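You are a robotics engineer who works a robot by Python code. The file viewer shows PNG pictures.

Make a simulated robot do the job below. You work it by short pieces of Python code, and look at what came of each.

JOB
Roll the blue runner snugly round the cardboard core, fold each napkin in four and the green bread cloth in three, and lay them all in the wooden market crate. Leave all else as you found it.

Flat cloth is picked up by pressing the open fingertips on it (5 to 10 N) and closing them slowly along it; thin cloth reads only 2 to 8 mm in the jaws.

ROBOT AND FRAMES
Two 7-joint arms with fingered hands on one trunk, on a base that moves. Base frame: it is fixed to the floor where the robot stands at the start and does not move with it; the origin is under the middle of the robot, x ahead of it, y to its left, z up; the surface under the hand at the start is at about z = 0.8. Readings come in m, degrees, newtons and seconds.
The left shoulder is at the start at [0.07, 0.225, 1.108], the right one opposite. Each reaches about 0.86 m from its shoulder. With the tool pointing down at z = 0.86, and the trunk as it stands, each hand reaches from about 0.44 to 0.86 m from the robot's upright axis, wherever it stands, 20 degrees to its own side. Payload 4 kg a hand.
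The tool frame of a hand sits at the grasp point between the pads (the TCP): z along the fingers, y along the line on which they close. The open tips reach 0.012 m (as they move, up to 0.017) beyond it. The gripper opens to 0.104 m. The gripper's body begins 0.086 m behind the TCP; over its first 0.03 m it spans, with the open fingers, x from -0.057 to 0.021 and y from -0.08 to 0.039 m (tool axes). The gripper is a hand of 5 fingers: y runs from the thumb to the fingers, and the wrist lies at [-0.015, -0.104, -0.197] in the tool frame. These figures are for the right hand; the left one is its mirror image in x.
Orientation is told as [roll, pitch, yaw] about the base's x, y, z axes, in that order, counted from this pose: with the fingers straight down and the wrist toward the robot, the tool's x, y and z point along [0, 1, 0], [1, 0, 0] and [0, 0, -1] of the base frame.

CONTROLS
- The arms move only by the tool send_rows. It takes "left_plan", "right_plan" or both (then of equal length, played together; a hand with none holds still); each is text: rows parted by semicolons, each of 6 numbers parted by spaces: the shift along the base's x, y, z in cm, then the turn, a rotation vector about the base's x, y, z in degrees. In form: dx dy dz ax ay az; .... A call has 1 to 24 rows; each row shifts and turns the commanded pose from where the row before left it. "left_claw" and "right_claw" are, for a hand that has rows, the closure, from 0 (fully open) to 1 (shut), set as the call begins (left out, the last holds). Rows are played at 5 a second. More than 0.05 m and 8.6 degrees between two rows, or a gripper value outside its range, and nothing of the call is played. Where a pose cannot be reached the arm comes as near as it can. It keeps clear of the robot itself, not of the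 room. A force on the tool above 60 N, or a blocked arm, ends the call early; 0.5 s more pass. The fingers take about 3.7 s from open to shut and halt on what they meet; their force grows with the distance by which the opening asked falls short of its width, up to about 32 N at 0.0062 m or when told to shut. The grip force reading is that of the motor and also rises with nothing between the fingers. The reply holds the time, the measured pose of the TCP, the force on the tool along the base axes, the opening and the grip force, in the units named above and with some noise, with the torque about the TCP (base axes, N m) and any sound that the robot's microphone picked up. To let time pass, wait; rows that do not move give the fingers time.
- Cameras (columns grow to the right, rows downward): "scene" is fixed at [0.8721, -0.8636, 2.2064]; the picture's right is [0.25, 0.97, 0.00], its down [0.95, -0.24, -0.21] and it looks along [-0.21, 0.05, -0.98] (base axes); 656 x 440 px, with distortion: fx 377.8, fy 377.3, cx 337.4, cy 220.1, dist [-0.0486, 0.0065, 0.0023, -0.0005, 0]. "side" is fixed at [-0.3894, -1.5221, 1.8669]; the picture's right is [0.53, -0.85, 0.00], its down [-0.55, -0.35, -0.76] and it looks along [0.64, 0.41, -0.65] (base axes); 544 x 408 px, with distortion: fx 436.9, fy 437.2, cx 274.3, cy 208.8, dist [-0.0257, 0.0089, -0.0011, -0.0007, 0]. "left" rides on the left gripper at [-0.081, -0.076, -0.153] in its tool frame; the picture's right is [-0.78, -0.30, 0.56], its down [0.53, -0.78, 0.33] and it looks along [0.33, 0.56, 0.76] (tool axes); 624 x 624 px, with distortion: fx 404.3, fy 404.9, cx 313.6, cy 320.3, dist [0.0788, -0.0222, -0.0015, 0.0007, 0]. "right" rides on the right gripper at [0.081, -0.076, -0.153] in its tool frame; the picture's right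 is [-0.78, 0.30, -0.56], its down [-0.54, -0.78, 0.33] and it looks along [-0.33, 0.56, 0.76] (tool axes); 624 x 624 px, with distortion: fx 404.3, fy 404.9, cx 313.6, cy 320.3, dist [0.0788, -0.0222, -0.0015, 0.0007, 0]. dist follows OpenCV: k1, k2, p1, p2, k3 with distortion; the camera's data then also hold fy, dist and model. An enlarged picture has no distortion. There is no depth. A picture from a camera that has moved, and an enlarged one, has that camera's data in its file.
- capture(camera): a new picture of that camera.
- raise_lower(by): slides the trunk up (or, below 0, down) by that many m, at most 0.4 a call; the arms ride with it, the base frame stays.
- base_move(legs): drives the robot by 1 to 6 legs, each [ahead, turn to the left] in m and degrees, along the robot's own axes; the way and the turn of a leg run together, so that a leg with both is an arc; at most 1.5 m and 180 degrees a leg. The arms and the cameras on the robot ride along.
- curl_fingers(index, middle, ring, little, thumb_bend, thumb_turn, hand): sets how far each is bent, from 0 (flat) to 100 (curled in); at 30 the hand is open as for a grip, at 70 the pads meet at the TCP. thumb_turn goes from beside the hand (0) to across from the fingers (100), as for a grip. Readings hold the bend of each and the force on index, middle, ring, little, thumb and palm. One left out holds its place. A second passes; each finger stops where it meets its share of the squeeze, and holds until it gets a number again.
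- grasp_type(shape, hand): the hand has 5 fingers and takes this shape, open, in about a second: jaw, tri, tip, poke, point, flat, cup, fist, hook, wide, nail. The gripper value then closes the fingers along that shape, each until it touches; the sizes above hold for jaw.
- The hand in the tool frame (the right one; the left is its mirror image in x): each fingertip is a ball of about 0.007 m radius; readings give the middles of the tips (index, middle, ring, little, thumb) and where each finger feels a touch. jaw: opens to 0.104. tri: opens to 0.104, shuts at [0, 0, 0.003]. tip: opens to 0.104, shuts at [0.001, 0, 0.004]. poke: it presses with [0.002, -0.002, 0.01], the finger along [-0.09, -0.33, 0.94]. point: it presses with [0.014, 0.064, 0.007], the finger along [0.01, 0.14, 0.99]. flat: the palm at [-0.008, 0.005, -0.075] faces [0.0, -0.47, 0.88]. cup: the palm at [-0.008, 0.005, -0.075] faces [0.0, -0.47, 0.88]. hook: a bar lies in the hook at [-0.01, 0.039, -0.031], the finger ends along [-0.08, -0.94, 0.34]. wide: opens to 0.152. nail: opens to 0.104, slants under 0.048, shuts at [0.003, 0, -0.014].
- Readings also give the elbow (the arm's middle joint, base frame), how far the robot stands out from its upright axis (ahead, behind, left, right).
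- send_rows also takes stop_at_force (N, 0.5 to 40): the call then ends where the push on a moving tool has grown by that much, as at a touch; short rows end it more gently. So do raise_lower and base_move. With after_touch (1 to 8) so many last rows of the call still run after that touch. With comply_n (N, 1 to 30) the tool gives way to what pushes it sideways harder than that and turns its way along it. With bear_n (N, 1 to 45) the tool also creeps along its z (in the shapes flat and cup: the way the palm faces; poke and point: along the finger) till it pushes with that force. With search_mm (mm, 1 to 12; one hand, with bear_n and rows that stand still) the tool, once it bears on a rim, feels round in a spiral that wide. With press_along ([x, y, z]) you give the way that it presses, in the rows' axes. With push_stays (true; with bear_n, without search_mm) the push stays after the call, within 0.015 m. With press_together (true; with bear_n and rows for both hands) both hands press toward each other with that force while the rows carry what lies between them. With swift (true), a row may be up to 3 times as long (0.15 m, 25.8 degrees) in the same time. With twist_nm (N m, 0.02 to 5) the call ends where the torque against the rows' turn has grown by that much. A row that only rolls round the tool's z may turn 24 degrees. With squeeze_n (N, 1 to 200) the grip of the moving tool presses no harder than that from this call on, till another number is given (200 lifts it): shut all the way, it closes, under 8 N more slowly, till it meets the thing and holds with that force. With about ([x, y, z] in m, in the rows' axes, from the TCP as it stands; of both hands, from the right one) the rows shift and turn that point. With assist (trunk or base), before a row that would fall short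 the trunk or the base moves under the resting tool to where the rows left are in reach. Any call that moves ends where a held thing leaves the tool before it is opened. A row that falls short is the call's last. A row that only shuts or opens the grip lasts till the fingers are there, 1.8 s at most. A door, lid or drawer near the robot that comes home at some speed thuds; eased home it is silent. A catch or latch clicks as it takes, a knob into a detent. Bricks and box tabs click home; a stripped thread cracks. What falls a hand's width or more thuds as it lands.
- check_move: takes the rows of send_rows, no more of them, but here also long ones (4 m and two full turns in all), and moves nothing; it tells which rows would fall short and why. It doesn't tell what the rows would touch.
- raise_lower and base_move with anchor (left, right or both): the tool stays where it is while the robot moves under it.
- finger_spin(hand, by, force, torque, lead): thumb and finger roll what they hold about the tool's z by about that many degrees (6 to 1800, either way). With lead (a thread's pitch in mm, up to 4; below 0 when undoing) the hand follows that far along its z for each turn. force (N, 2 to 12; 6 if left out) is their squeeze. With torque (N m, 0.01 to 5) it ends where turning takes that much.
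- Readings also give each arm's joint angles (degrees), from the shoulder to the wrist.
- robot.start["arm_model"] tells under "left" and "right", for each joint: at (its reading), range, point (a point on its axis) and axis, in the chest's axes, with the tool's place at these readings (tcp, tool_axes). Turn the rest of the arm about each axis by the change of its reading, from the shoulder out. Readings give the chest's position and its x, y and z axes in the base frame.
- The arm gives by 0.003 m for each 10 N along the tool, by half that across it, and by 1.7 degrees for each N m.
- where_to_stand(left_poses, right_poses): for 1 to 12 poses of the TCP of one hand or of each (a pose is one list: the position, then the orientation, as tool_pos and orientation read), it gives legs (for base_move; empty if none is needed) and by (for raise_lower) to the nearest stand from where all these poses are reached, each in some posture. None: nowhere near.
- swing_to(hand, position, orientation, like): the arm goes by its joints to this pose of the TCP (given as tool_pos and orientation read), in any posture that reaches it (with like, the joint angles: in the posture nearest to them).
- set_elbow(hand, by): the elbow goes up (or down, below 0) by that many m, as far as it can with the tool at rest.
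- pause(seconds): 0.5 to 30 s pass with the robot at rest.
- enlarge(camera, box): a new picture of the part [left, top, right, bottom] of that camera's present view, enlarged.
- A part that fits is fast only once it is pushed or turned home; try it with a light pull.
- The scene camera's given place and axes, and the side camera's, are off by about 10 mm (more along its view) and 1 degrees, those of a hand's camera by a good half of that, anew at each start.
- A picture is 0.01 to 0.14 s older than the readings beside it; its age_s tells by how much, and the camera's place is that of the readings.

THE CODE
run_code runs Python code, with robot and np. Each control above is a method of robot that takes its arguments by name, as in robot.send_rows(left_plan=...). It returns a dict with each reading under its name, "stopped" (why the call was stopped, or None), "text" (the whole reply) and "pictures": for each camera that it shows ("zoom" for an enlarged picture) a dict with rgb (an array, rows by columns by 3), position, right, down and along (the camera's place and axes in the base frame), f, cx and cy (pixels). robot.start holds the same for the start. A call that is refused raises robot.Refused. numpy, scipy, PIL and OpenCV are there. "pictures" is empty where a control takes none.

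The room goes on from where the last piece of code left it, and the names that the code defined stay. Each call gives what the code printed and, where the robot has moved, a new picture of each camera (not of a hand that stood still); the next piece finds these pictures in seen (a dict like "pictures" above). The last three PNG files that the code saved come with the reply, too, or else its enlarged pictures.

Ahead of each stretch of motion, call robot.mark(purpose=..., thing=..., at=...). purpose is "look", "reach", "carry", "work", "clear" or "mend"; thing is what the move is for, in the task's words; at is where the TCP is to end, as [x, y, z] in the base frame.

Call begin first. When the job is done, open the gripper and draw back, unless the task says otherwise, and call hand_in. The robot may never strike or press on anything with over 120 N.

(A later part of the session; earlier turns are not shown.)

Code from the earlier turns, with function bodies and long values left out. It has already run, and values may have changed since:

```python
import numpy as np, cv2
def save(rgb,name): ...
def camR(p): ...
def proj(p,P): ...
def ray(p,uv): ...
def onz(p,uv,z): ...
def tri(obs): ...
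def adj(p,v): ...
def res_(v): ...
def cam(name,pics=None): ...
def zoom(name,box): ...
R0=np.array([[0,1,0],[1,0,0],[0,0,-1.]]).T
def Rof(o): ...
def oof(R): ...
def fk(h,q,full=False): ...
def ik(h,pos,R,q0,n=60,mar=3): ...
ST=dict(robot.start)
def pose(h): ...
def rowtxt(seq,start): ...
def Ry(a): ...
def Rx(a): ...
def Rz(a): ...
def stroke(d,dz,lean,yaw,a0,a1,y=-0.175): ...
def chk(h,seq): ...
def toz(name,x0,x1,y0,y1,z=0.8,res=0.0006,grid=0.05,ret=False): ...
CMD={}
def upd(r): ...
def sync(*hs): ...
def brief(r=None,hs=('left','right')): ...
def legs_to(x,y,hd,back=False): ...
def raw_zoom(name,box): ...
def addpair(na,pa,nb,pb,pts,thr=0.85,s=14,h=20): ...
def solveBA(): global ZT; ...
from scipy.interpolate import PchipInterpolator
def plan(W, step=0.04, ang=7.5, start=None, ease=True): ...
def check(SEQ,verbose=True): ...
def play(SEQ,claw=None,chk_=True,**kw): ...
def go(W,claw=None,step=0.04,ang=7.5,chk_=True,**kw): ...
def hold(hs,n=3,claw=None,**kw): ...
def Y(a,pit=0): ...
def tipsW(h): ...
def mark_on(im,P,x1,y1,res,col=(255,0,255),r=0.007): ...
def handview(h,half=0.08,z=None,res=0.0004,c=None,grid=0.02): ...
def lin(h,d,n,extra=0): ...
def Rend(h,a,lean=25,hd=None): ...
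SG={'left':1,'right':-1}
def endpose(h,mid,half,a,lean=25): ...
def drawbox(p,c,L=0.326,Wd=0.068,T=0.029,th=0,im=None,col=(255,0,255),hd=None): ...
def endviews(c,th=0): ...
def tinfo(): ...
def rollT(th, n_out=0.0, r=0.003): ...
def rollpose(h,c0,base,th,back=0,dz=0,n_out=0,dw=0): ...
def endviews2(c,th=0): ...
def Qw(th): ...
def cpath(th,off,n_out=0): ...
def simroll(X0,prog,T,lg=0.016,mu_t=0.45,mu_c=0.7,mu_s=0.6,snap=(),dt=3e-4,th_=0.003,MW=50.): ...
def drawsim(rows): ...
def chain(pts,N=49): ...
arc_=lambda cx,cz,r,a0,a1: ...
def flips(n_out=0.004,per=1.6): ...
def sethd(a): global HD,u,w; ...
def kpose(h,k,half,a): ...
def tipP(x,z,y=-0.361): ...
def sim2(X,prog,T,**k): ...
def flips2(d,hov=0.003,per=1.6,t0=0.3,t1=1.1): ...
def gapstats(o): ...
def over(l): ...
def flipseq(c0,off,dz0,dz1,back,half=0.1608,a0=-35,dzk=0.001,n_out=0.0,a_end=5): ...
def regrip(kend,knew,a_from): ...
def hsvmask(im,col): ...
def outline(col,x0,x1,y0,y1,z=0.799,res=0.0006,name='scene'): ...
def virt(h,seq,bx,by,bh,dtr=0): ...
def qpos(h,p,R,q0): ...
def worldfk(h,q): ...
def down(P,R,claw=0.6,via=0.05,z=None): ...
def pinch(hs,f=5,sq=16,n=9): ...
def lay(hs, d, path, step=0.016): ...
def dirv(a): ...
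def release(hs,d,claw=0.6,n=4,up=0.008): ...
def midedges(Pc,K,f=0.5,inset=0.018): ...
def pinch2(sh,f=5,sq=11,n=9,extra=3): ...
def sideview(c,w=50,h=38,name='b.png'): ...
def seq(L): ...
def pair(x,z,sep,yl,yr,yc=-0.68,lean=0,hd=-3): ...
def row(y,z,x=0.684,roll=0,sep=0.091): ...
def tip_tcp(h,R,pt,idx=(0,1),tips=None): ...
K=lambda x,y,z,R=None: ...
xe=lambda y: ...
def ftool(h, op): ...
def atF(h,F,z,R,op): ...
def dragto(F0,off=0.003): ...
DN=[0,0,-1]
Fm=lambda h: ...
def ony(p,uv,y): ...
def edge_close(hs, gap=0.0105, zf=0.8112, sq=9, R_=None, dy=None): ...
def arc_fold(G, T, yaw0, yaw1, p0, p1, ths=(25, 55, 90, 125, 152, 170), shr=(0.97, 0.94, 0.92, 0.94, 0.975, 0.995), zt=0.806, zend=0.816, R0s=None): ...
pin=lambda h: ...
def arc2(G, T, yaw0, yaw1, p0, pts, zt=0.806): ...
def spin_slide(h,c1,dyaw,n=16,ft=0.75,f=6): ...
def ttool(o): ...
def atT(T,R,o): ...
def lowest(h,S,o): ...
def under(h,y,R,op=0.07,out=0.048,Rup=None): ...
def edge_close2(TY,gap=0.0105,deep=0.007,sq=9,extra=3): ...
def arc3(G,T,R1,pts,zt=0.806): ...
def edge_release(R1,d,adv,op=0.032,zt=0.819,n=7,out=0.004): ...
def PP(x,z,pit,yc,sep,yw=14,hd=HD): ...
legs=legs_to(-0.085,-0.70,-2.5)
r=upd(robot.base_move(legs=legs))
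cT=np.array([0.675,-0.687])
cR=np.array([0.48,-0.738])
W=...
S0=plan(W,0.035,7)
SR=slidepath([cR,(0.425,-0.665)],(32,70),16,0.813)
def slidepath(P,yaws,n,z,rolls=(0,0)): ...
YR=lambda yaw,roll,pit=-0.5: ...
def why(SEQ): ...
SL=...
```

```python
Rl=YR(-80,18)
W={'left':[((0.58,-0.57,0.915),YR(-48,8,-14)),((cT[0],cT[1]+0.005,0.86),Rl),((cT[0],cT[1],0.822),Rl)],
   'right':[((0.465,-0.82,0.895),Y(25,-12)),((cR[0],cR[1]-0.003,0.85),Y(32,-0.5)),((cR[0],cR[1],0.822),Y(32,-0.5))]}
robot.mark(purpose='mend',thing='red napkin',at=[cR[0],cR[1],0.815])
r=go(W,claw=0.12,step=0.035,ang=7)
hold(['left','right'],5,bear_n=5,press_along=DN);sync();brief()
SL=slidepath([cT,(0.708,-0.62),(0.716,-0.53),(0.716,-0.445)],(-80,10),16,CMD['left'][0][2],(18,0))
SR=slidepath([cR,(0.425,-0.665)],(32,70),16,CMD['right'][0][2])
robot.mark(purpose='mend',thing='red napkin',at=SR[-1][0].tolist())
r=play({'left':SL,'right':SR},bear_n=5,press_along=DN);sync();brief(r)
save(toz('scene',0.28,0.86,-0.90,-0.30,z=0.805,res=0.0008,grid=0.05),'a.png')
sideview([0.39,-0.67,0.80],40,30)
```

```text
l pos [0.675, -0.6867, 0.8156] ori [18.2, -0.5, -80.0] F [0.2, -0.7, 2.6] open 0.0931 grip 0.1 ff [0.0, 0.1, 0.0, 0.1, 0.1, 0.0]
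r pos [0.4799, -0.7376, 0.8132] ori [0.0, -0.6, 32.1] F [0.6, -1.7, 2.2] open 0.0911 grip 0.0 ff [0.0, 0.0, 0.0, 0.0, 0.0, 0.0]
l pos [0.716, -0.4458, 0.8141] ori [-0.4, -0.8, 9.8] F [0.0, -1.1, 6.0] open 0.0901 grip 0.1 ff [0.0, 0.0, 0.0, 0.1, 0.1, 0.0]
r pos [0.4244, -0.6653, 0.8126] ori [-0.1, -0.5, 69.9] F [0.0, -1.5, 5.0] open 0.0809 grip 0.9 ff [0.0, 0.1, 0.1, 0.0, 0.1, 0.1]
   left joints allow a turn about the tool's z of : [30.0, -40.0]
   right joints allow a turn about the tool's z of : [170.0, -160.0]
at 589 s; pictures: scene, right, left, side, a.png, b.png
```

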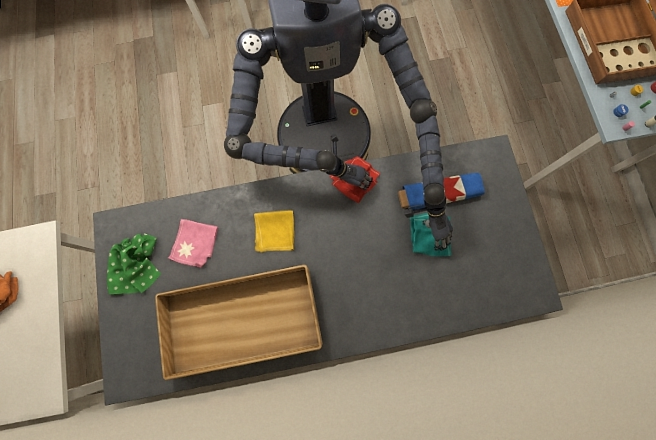

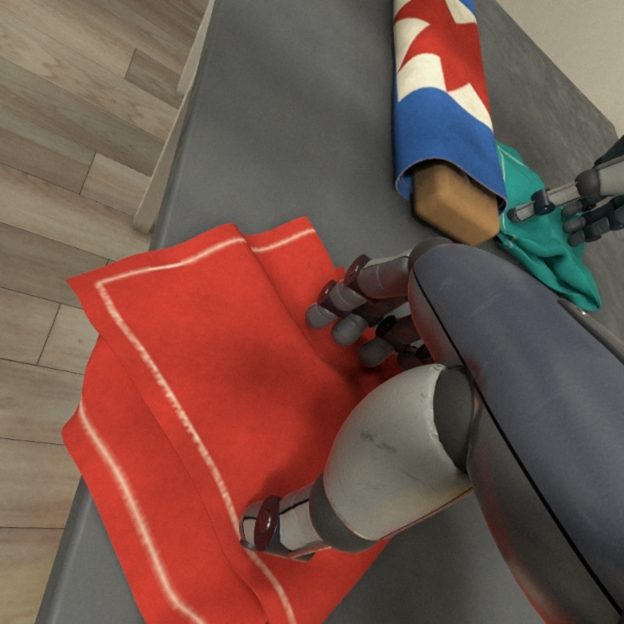

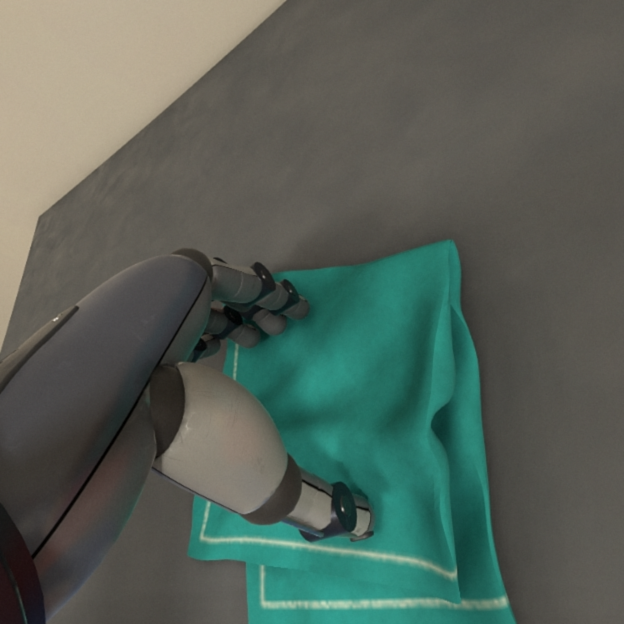

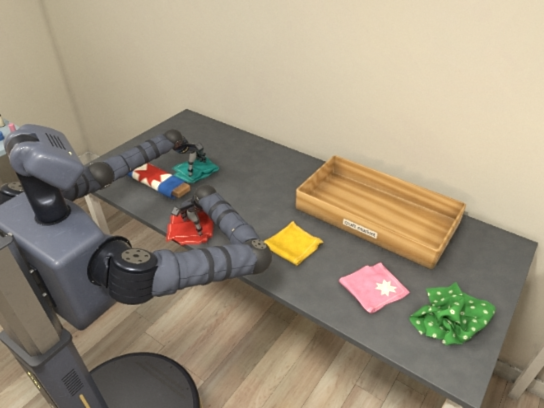

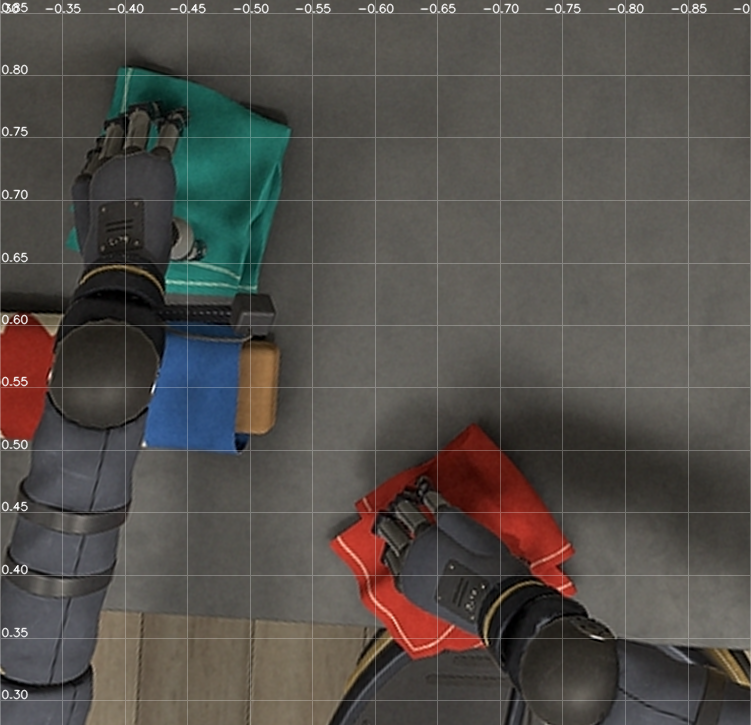

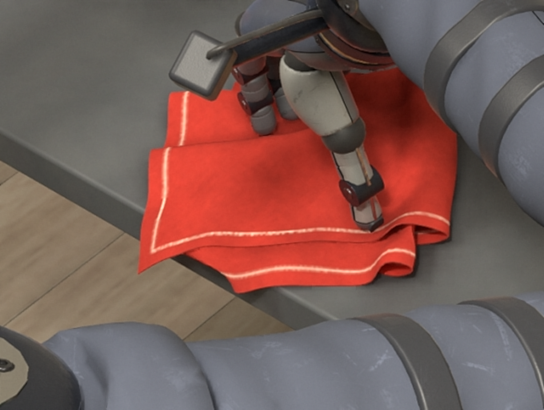

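```python
pr=cam('right');ps=cam('side');uvc=proj(ps,[[0.39,-0.67,0.80]])[0];qs=zoom('side',[uvc[0]-40,uvc[1]-30,uvc[0]+40,uvc[1]+30])
C,er=tri([(pr,[66,279]),(qs,[139,273])]);print(C,er,xe(C[1]),np.ravel(onz(pr,[100,335],0.803)),np.ravel(onz(pr,[62,432],0.80)))
yT=C[1]+0.001
Rg=Y(2,-43);pL,RL=CMD['left'];pR,RR=CMD['right']
W={'left':[(pL+[-0.003,0,0.04],RL),((0.58,-0.50,0.90),Y(5,-10)),((0.43,-0.58,0.875),Y(2,-22))]+under('left',yT-0.005,Rg,Rup=Y(2,-32)),
   'right':[(pR+[0,0,0.035],RR),((0.425,-0.73,0.89),Y(60,-8)),((0.42,-0.81,0.92),Y(48,-18)),((0.42,-0.86,0.935),Y(42,-24)),((0.42,-0.88,0.94),Y(40,-27)),((0.42,-0.89,0.94),Y(39,-29)),((0.42,-0.895,0.94),Y(38,-30))]}
S=plan(W,0.03,6.5);ok=check(S)
if ok:
    robot.mark(purpose='mend',thing='red napkin',at=W['left'][-1][0].tolist())
    r=play(S,claw={'left':0.32,'right':0.42});brief(r)
    print(tipsW('left').round(3)[[0,1,2,4]].tolist())
    sideview([0.37,-0.65,0.80],36,27)
```

```text
[ 0.32872208 -0.62242342  0.77779457] [0.0015238852924259272, 0.0015238852924257733] 0.35430210999794587 [ 0.34273712 -0.65103314  0.803     ] [ 0.33921041 -0.68492068  0.8       ]
STOPPED stopped in row 3 (right hand): the held thing left the tool; the commanded pose is now the measured one
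STOPPED stopped in row 3 (right hand): the held thing left the tool; the commanded pose is now the measured one
l pos [0.6946, -0.4511, 0.8681] ori [0.0, -1.5, 9.3] F [0.8, -0.8, 0.3] open 0.0709 grip 0.0 ff [0.0, 0.0, 0.0, 0.1, 0.1, 0.0]
r pos [0.4239, -0.6733, 0.8587] ori [0.1, -1.0, 68.9] F [0.4, -0.6, -0.2] open 0.0597 grip 0.2 ff [0.1, 0.0, 0.1, 0.0, 0.1, 0.1]
   left joints allow a turn about the tool's z of : [60.0, -50.0]
   right joints allow a turn about the tool's z of : [170.0, -160.0]
   stopped in row 3 (right hand) : the held thing left the tool; the commanded pose is now the measured one
[[0.737, -0.45, 0.865], [0.736, -0.434, 0.865], [0.73, -0.417, 0.869], [0.652, -0.458, 0.864]]
at 590 s; pictures: scene, right, left, side, b.png
```

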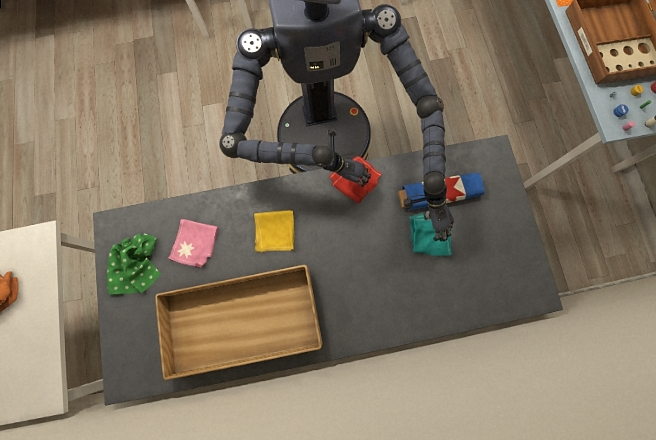

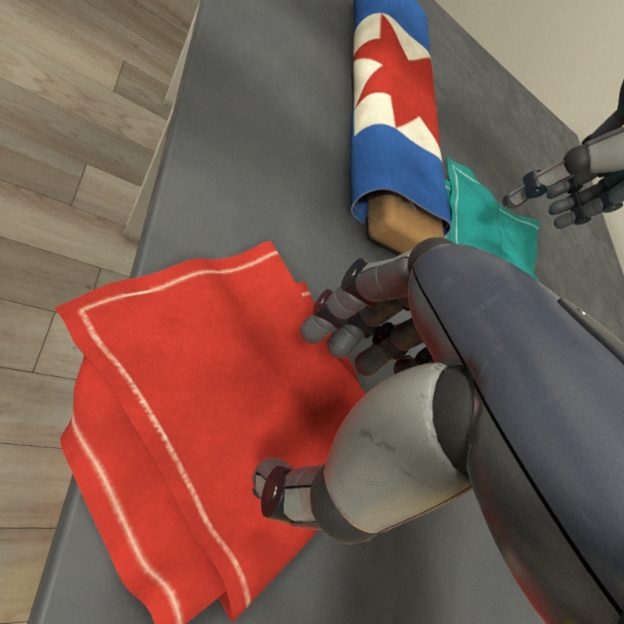

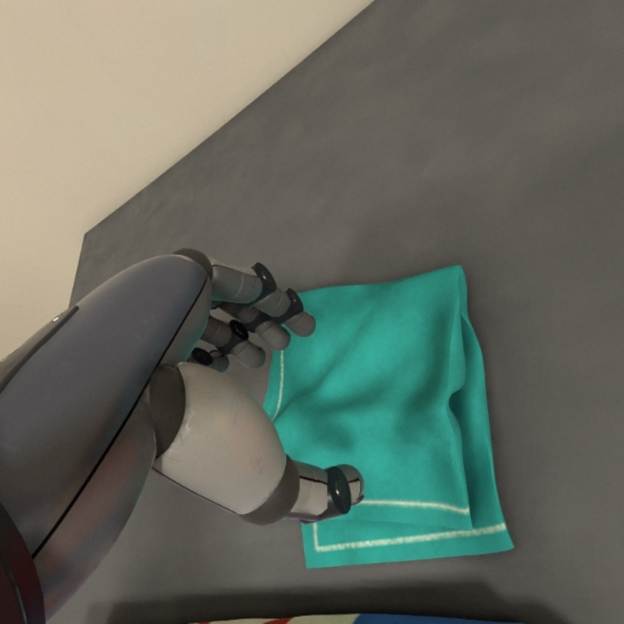

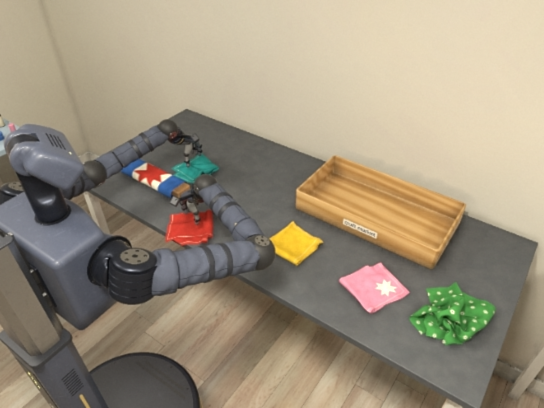

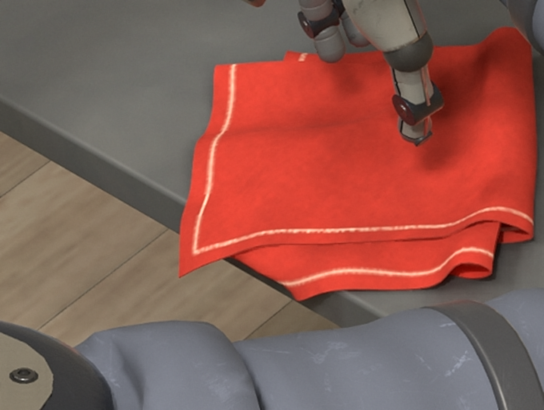

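```python
def under2(h,y,R,op=0.088,zb=0.751,out=0.052,Rup=None,gap=0.0115):
    x=xe(y);s=SG[h]
    return [atT((x-out+0.004,y+s*0.008,0.822),R if Rup is None else Rup,op),atT((x-out-0.002,y+s*0.005,0.78),R,op),atT((x-out+0.012,y+s*0.002,zb+0.001),R,op),atT((x-gap,y,zb),R,op)]
pr=cam('right');ps=cam('side');uvc=proj(ps,[[0.37,-0.65,0.80]])[0];qs=zoom('side',[uvc[0]-36,uvc[1]-27,uvc[0]+36,uvc[1]+27])
C,er=tri([(pr,[55,308]),(qs,[179,277])]);print(C,er,xe(C[1]),np.ravel(onz(pr,[85,356],0.803)),np.ravel(onz(pr,[128,276],0.80)))
sync();yT=C[1]-0.003
W={'left':[((0.58,-0.50,0.90),Y(5,-10)),((0.43,-0.58,0.875),Y(2,-22))]+under2('left',yT,Rg,Rup=Y(2,-32)),
   'right':[((0.425,-0.74,0.895),Y(58,-9)),((0.42,-0.82,0.92),Y(48,-18)),((0.42,-0.865,0.935),Y(42,-24)),((0.42,-0.88,0.94),Y(40,-27)),((0.42,-0.89,0.94),Y(39,-29)),((0.42,-0.895,0.94),Y(38,-30))]}
S=plan(W,0.03,6.5);ok=check(S)
if ok:
    robot.mark(purpose='mend',thing='red napkin',at=W['left'][-1][0].tolist())
    r=play(S,claw={'left':1-0.088/0.103});brief(r)
    print(tipsW('left').round(3)[[0,1,2,4]].tolist())
    sideview([0.37,-0.65,0.80],36,27)
```

```text
[ 0.32719479 -0.62118964  0.77540519] [0.0004737824381549846, 0.00047378243815474476] 0.35437638352925055 [ 0.34256469 -0.65180797  0.803     ] [ 0.35356394 -0.60539096  0.8       ]
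l pos [0.3785, -0.6231, 0.7888] ori [-0.2, -42.9, 2.2] F [0.2, -3.0, 1.9] open 0.0898 grip 0.1 ff [0.0, 0.0, 0.1, 0.1, 0.0, 0.0]
r pos [0.4202, -0.8942, 0.9402] ori [-0.1, -29.7, 38.3] F [-0.4, -0.4, -0.1] open 0.0597 grip 0.0 ff [0.0, 0.0, 0.1, 0.1, 0.0, 0.0]
   left joints allow a turn about the tool's z of : [230.0, -90.0]
   right joints allow a turn about the tool's z of : [0.0, 0.0]
[[0.42, -0.627, 0.821], [0.419, -0.611, 0.821], [0.416, -0.594, 0.824], [0.342, -0.624, 0.751]]
at 595 s; pictures: scene, right, left, side, b.png
```

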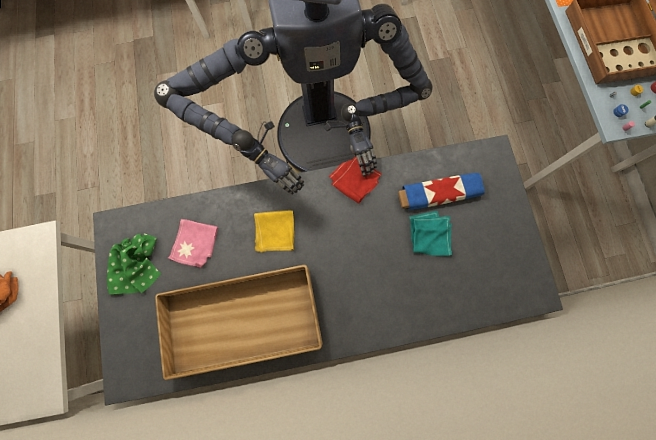

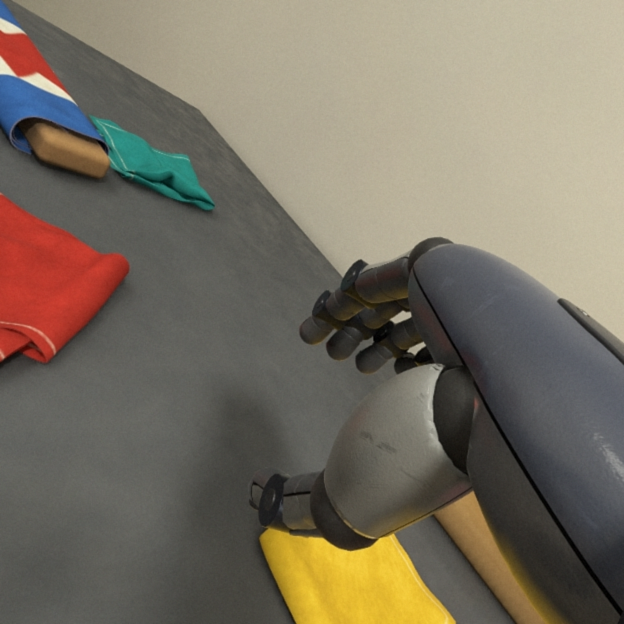

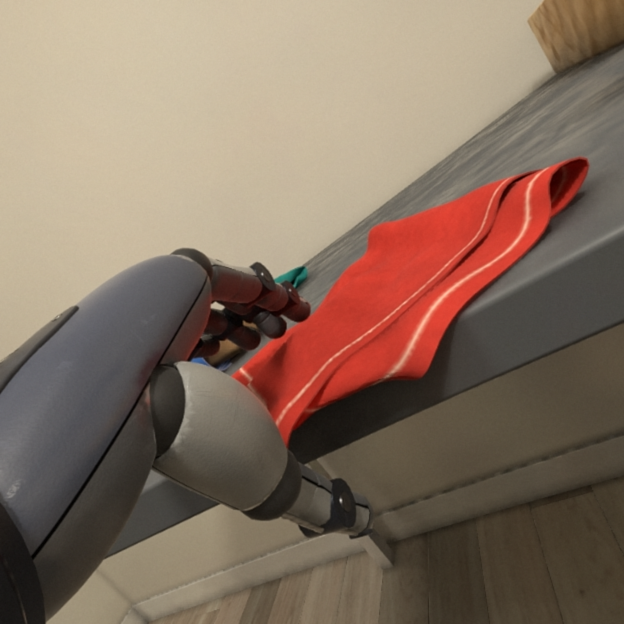

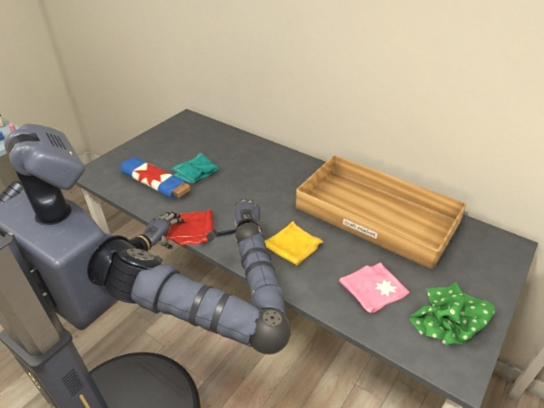

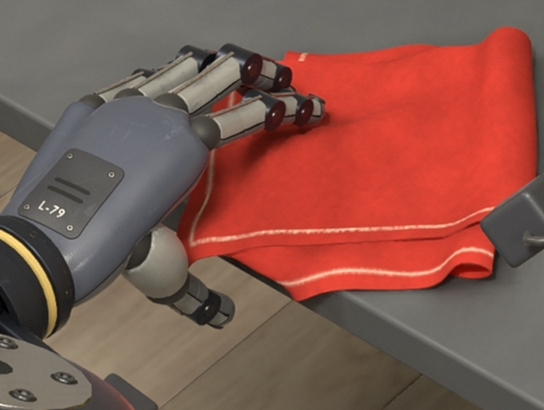

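```python
r=edge_close2({'left':-0.621},deep=0.0,gap=0.011)
save(zoom('left',[230,290,430,490])['rgb'],'a.png')
sideview([0.37,-0.65,0.80],36,27)
```

```text
left open 0.0 grip 9.5 F [1.2, -1.4, 3.6] tips [[-0.0073, 0.0043, 0.0049], [0.011, 0.0034, 0.0037], [0.0002, -0.0071, 0.0038]] [0.1, 0.0, 0.1, 0.0, 0.1, 0.0]
at 599 s; pictures: scene, left, side, a.png, b.png
```

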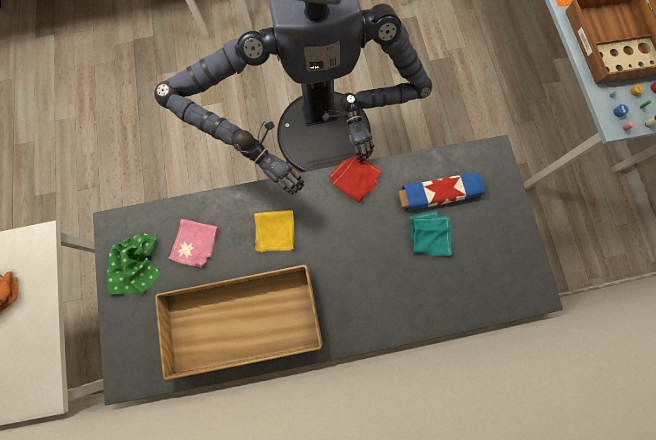

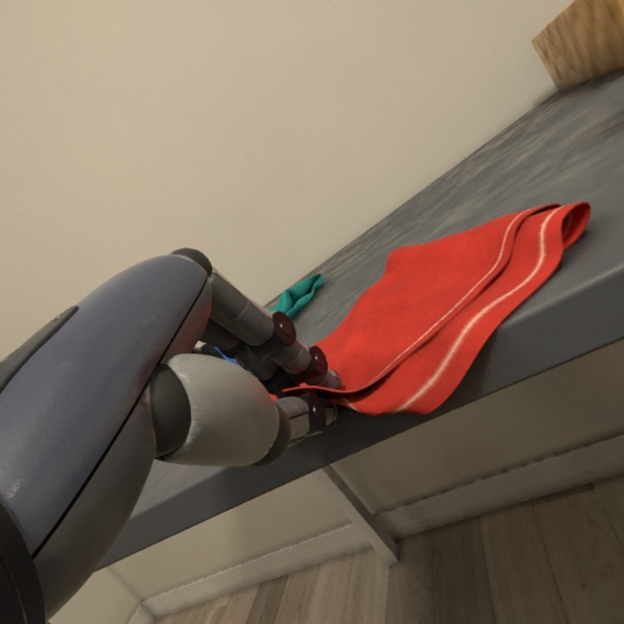

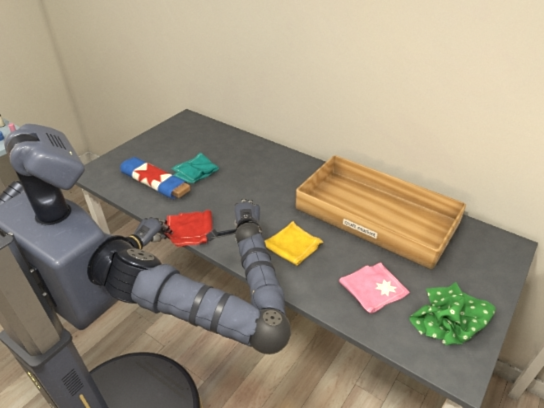

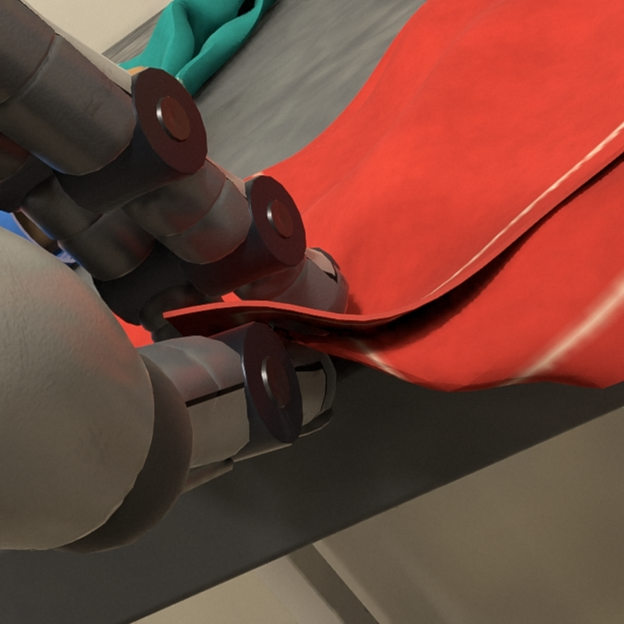

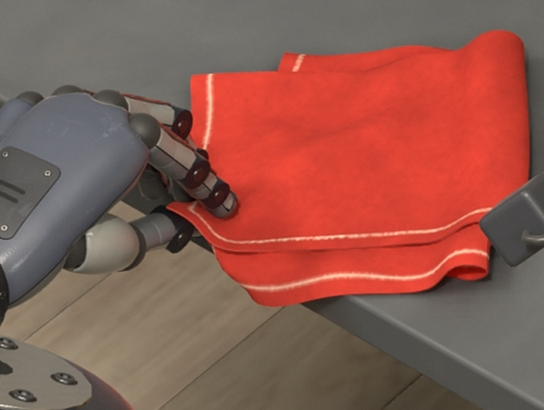

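```python
W={'left':[((0.375,-0.63,0.875),Y(0,-43)),((0.46,-0.655,1.02),Y(-10,-43)),((0.52,-0.66,1.235),Y(-25,-43))]}
robot.mark(purpose='mend',thing='red napkin',at=list(W['left'][-1][0]))
r=go(W,step=0.035);brief(r)
sideview([0.5,-0.66,1.02],85,64)
save(zoom('scene',[290,130,440,250])['rgb'],'a.png')
print(ST['right_joint angles'],ST['right_elbow'])
```

```text
l pos [0.5202, -0.6604, 1.2345] ori [0.1, -42.8, -25.1] F [-0.2, -1.1, 0.9] open 0.0 grip 8.8 ff [0.0, 0.1, 0.1, 0.0, 0.1, 0.1]
r pos [0.4204, -0.8945, 0.9401] ori [0.2, -30.1, 38.1] F [0.0, -0.9, 1.4] open 0.0597 grip 0.3 ff [0.0, 0.0, 0.1, 0.0, 0.1, 0.1]
   left joints allow a turn about the tool's z of : [200.0, -50.0]
[53.1, 77.6, -62.1, 127.4, 60.0, -22.1, 20.9] [0.052, -1.232, 1.074]
at 603 s; pictures: scene, left, side, b.png, a.png
```

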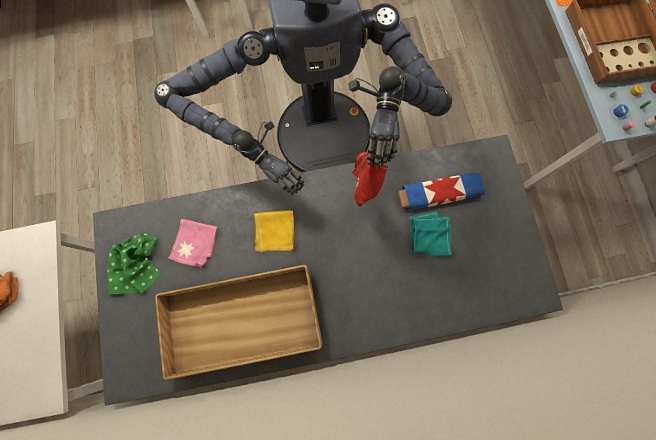

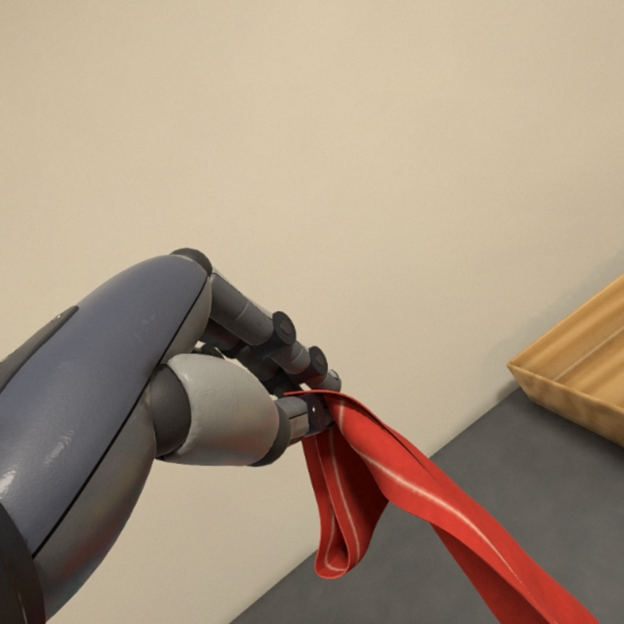

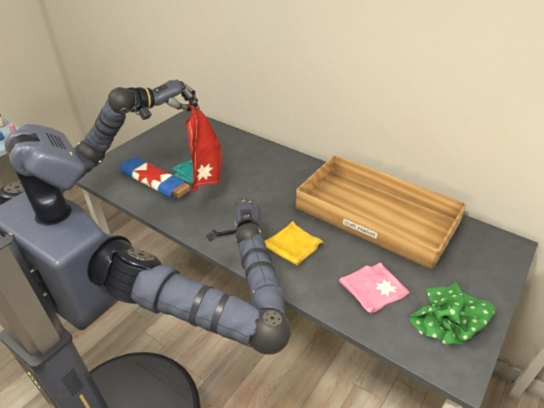

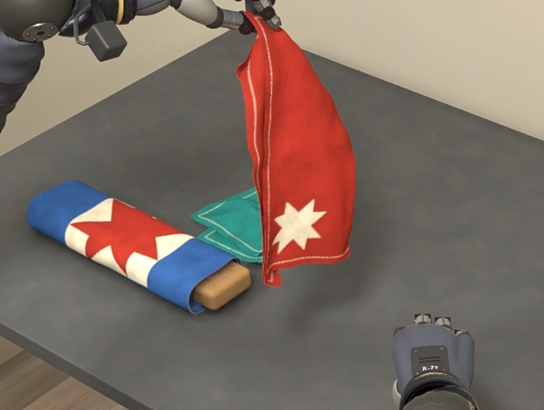

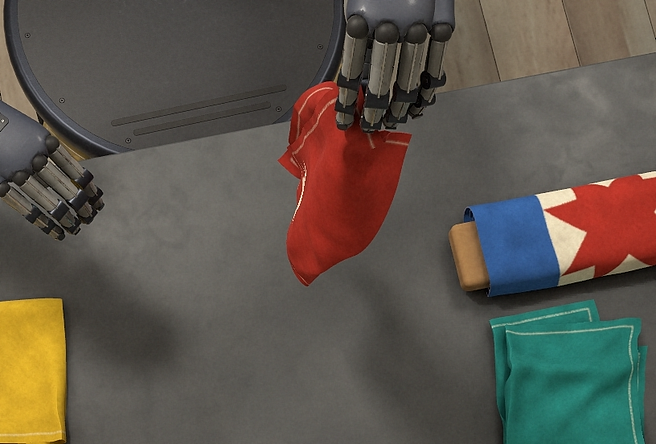

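```python
qs=zoom('side',[178,160,230,199]);save(qs['rgb'],'a.png')
qc=zoom('scene',[340,145,400,212]);save(qc['rgb'],'b.png')
ql=zoom('left',[250,360,450,600]);save(ql['rgb'],'c.png')
print(qs['rgb'].shape,qc['rgb'].shape)
```

```text
(410, 544, 3) (444, 656, 3)
at 606 s; pictures: a.png, b.png, c.png
```

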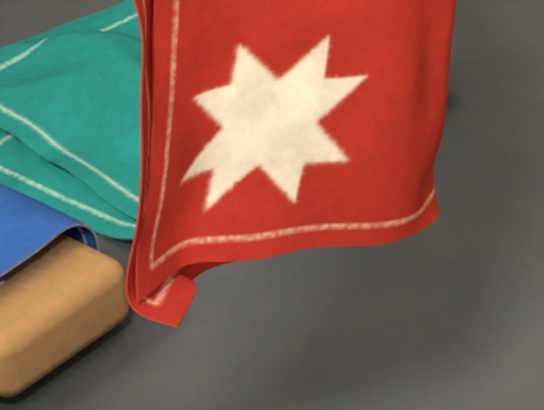

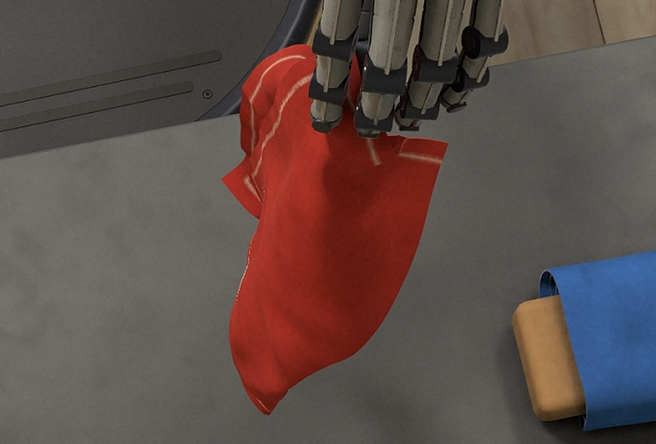

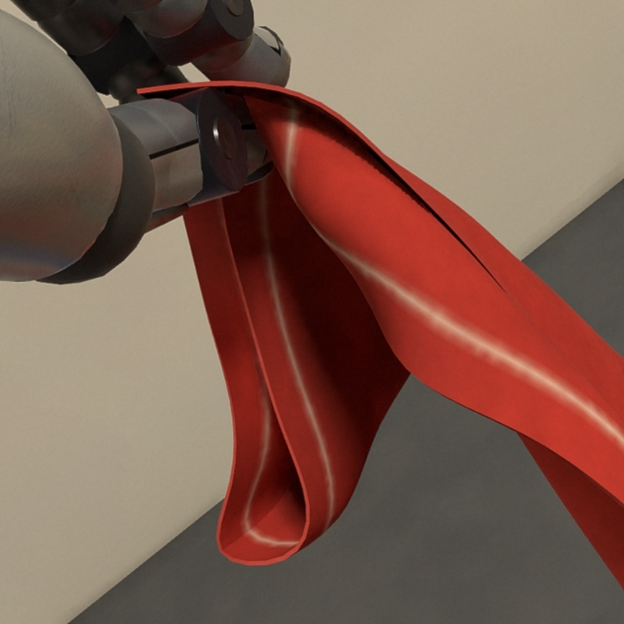

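```python
for n,a,b in (('tip',(176,327),(221,180)),('hem3',(160,303),(245,182)),('spine bottom',(438,212),(268,415)),('p2',(197,284),(258,218))):
    P,er=tri([(qs,a),(qc,b)]);print(n,P.round(4),np.round(er,4))
print(robot.start['arm_model']['right'].keys() if isinstance(robot.start['arm_model']['right'],dict) else robot.start['arm_model']['right'])
print([j['range'] for j in robot.start['arm_model']['right']['joints']] if 'joints' in robot.start['arm_model']['right'] else '')
```

```text
tip [ 0.4457 -0.6832  0.9532] [0.0004 0.0004]
hem3 [ 0.451  -0.6717  0.955 ] [0.0009 0.0009]
spine bottom [ 0.5705 -0.6906  0.9233] [0.0011 0.0011]
p2 [ 0.4706 -0.6699  0.9492] [0.0012 0.0012]
dict_keys(['at', 'range', 'point', 'axis', 'slides', 'tcp', 'tool_axes'])

at 606 s; pictures: none, as the robot has not moved
```

```python
qs2=zoom('side',[165,85,229,133]);save(qs2['rgb'],'a.png')
pl=cam('left');save(pl['rgb'],'b.png')
# epipolar help: draw the left camera's rays through points of the inner sheet's edge in the side and scene zooms
def epi(src,uv,dst,im,d0=0.15,d1=0.5,col=(0,255,255)):
    o=np.array(src['position']);v=np.ravel(ray(src,uv));v=v/np.linalg.norm(v)
    ds=np.linspace(d0,d1,15);U=proj(dst,o+ds[:,None]*v)
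    cv2.polylines(im,[np.round(U).astype(np.int32)],False,col,1,cv2.LINE_AA);return im
im1=qs2['rgb'].copy();im2=qc['rgb'].copy()
for uv,col in (((410,372),(0,255,255)),((520,432),(255,255,0)),((325,240),(0,255,0)),((240,562),(255,0,255))):
    epi(ql,uv,qs2,im1,col=col);epi(ql,uv,qc,im2,col=col)
save(im1,'a.png');save(im2,'c.png')
```

```text
at 609 s; pictures: b.png, a.png, c.png
```

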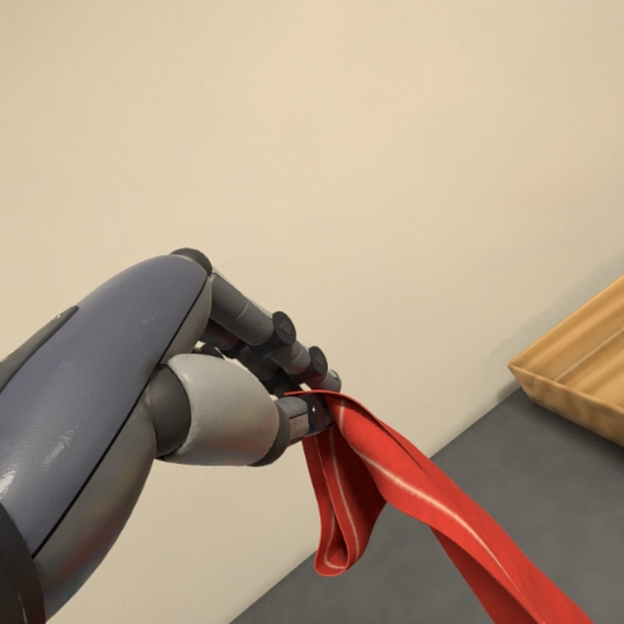

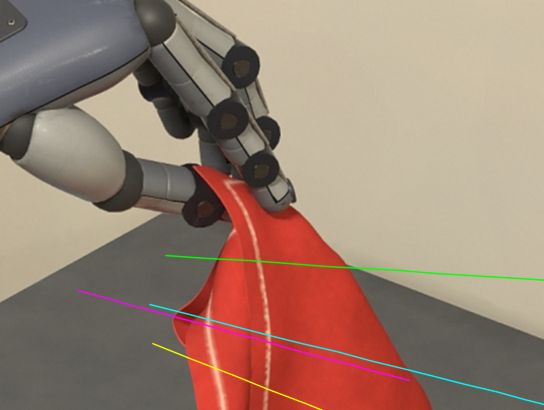

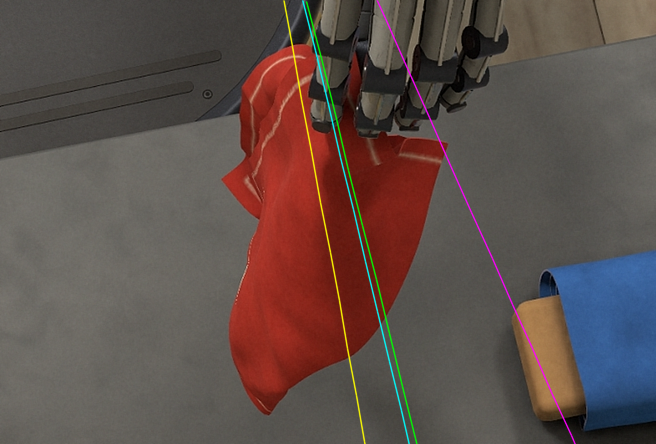

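```python
def HS(h,psi,e=0):
    a,b=np.radians(psi),np.radians(e);z=np.array([np.cos(a)*np.cos(b),np.sin(a)*np.cos(b),-np.sin(b)]);y=-SG[h]*np.array([np.sin(a),-np.cos(a),0])
    return np.c_[np.cross(y,z),y,z]
sync()
Rh=HS('right',58,10);E=np.array([0.50,-0.66,1.12])
W={'left':[((0.52,-0.60,1.26),Y(20,-22))],'right':[(E-Rh[:,2]*0.075,Rh)]}
S=plan(W,0.035,7.5);ok=check(S);print(len(S['left']),ok)
if ok:
    robot.mark(purpose='mend',thing='red napkin',at=list(W['right'][-1][0]))
    r=play(S,claw={'right':0.55});brief(r);print(ST['right_elbow'],ST['right_joint angles'])
    sideview([0.5,-0.64,1.10],70,52)
    save(zoom('scene',[320,120,440,220])['rgb'],'a.png')
```

```text
14 True
l pos [0.5213, -0.5995, 1.2595] ori [0.1, -22.2, 19.9] F [0.0, -1.5, 0.7] open 0.0 grip 8.8 ff [0.0, 0.1, 0.1, 0.1, 0.0, 0.1]
r pos [0.4602, -0.7226, 1.1336] ori [79.7, 0.4, -31.9] F [-0.5, 0.5, 4.2] open 0.0459 grip 0.0 ff [0.0, 0.1, 0.1, 0.0, 0.0, 0.0]
   left joints allow a turn about the tool's z of : [140.0, -80.0]
   right joints allow a turn about the tool's z of : [70.0, -360.0]
[0.225, -1.049, 0.934] [49.6, 25.1, -37.5, 133.1, 14.8, -78.2, 123.3]
at 614 s; pictures: scene, right, left, side, b.png, a.png
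```

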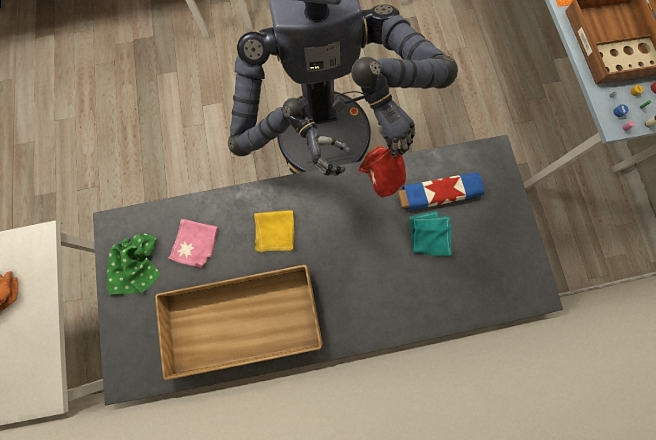

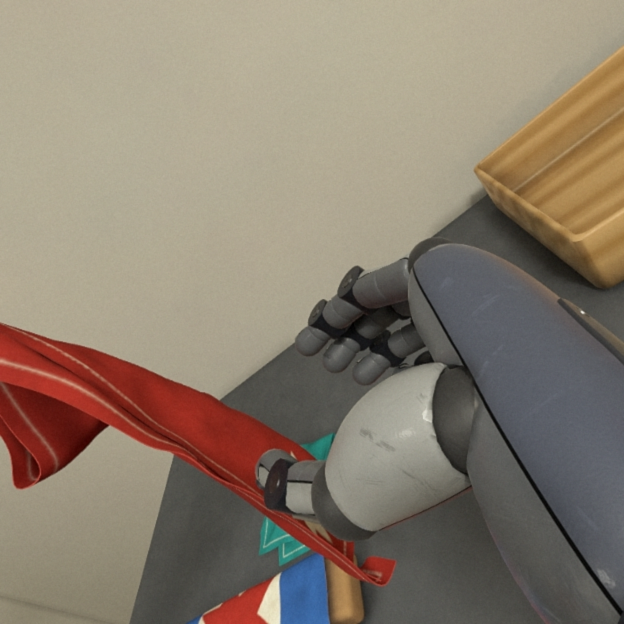

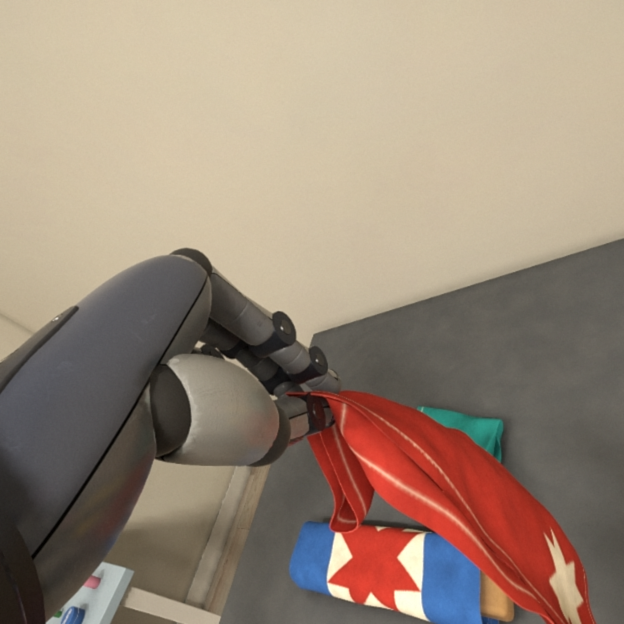

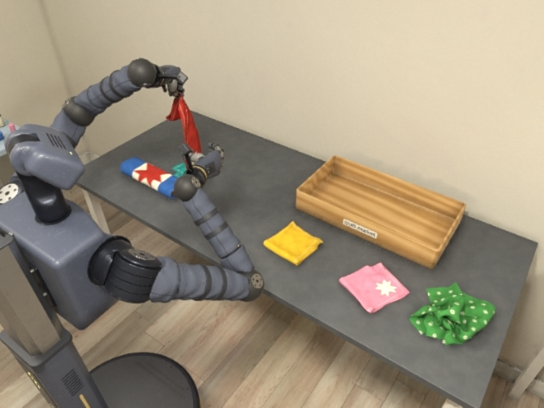

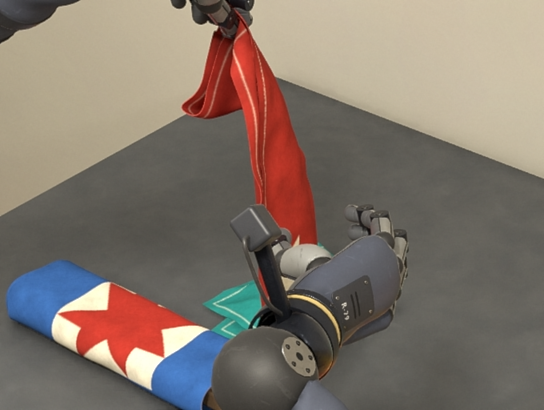

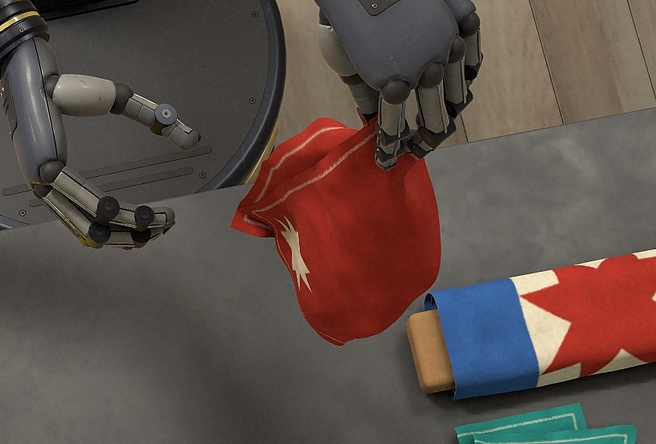

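```python
def curve3(pa,A,pb,B):
    B=np.array(B,float);s=np.r_[0,np.cumsum(np.linalg.norm(np.diff(B,axis=0),axis=1))];t=np.linspace(0,s[-1],300)
    Bd=np.c_[np.interp(t,s,B[:,0]),np.interp(t,s,B[:,1])]
    ob=np.array(pb['position']);oa=np.array(pa['position']);VB=np.array([np.ravel(ray(pb,b)) for b in Bd]);VB/=np.linalg.norm(VB,axis=1)[:,None];out=[]
    for a in A:
        va=np.ravel(ray(pa,a));va=va/np.linalg.norm(va);n=np.cross(va,VB);dist=np.abs(n@(ob-oa))/np.linalg.norm(n,axis=1);i=dist.argmin()
        P,er=tri([(pa,a),(pb,Bd[i])]);out.append(np.r_[P,dist[i]])
    return np.array(out)
qr=zoom('right',[0,300,300,600]);ql=zoom('left',[290,370,540,620]);qc=zoom('scene',[345,135,410,195])
save(qr['rgb'],'a.png');save(ql['rgb'],'b.png');save(qc['rgb'],'c.png')
```

```text
at 616 s; pictures: a.png, b.png, c.png
```

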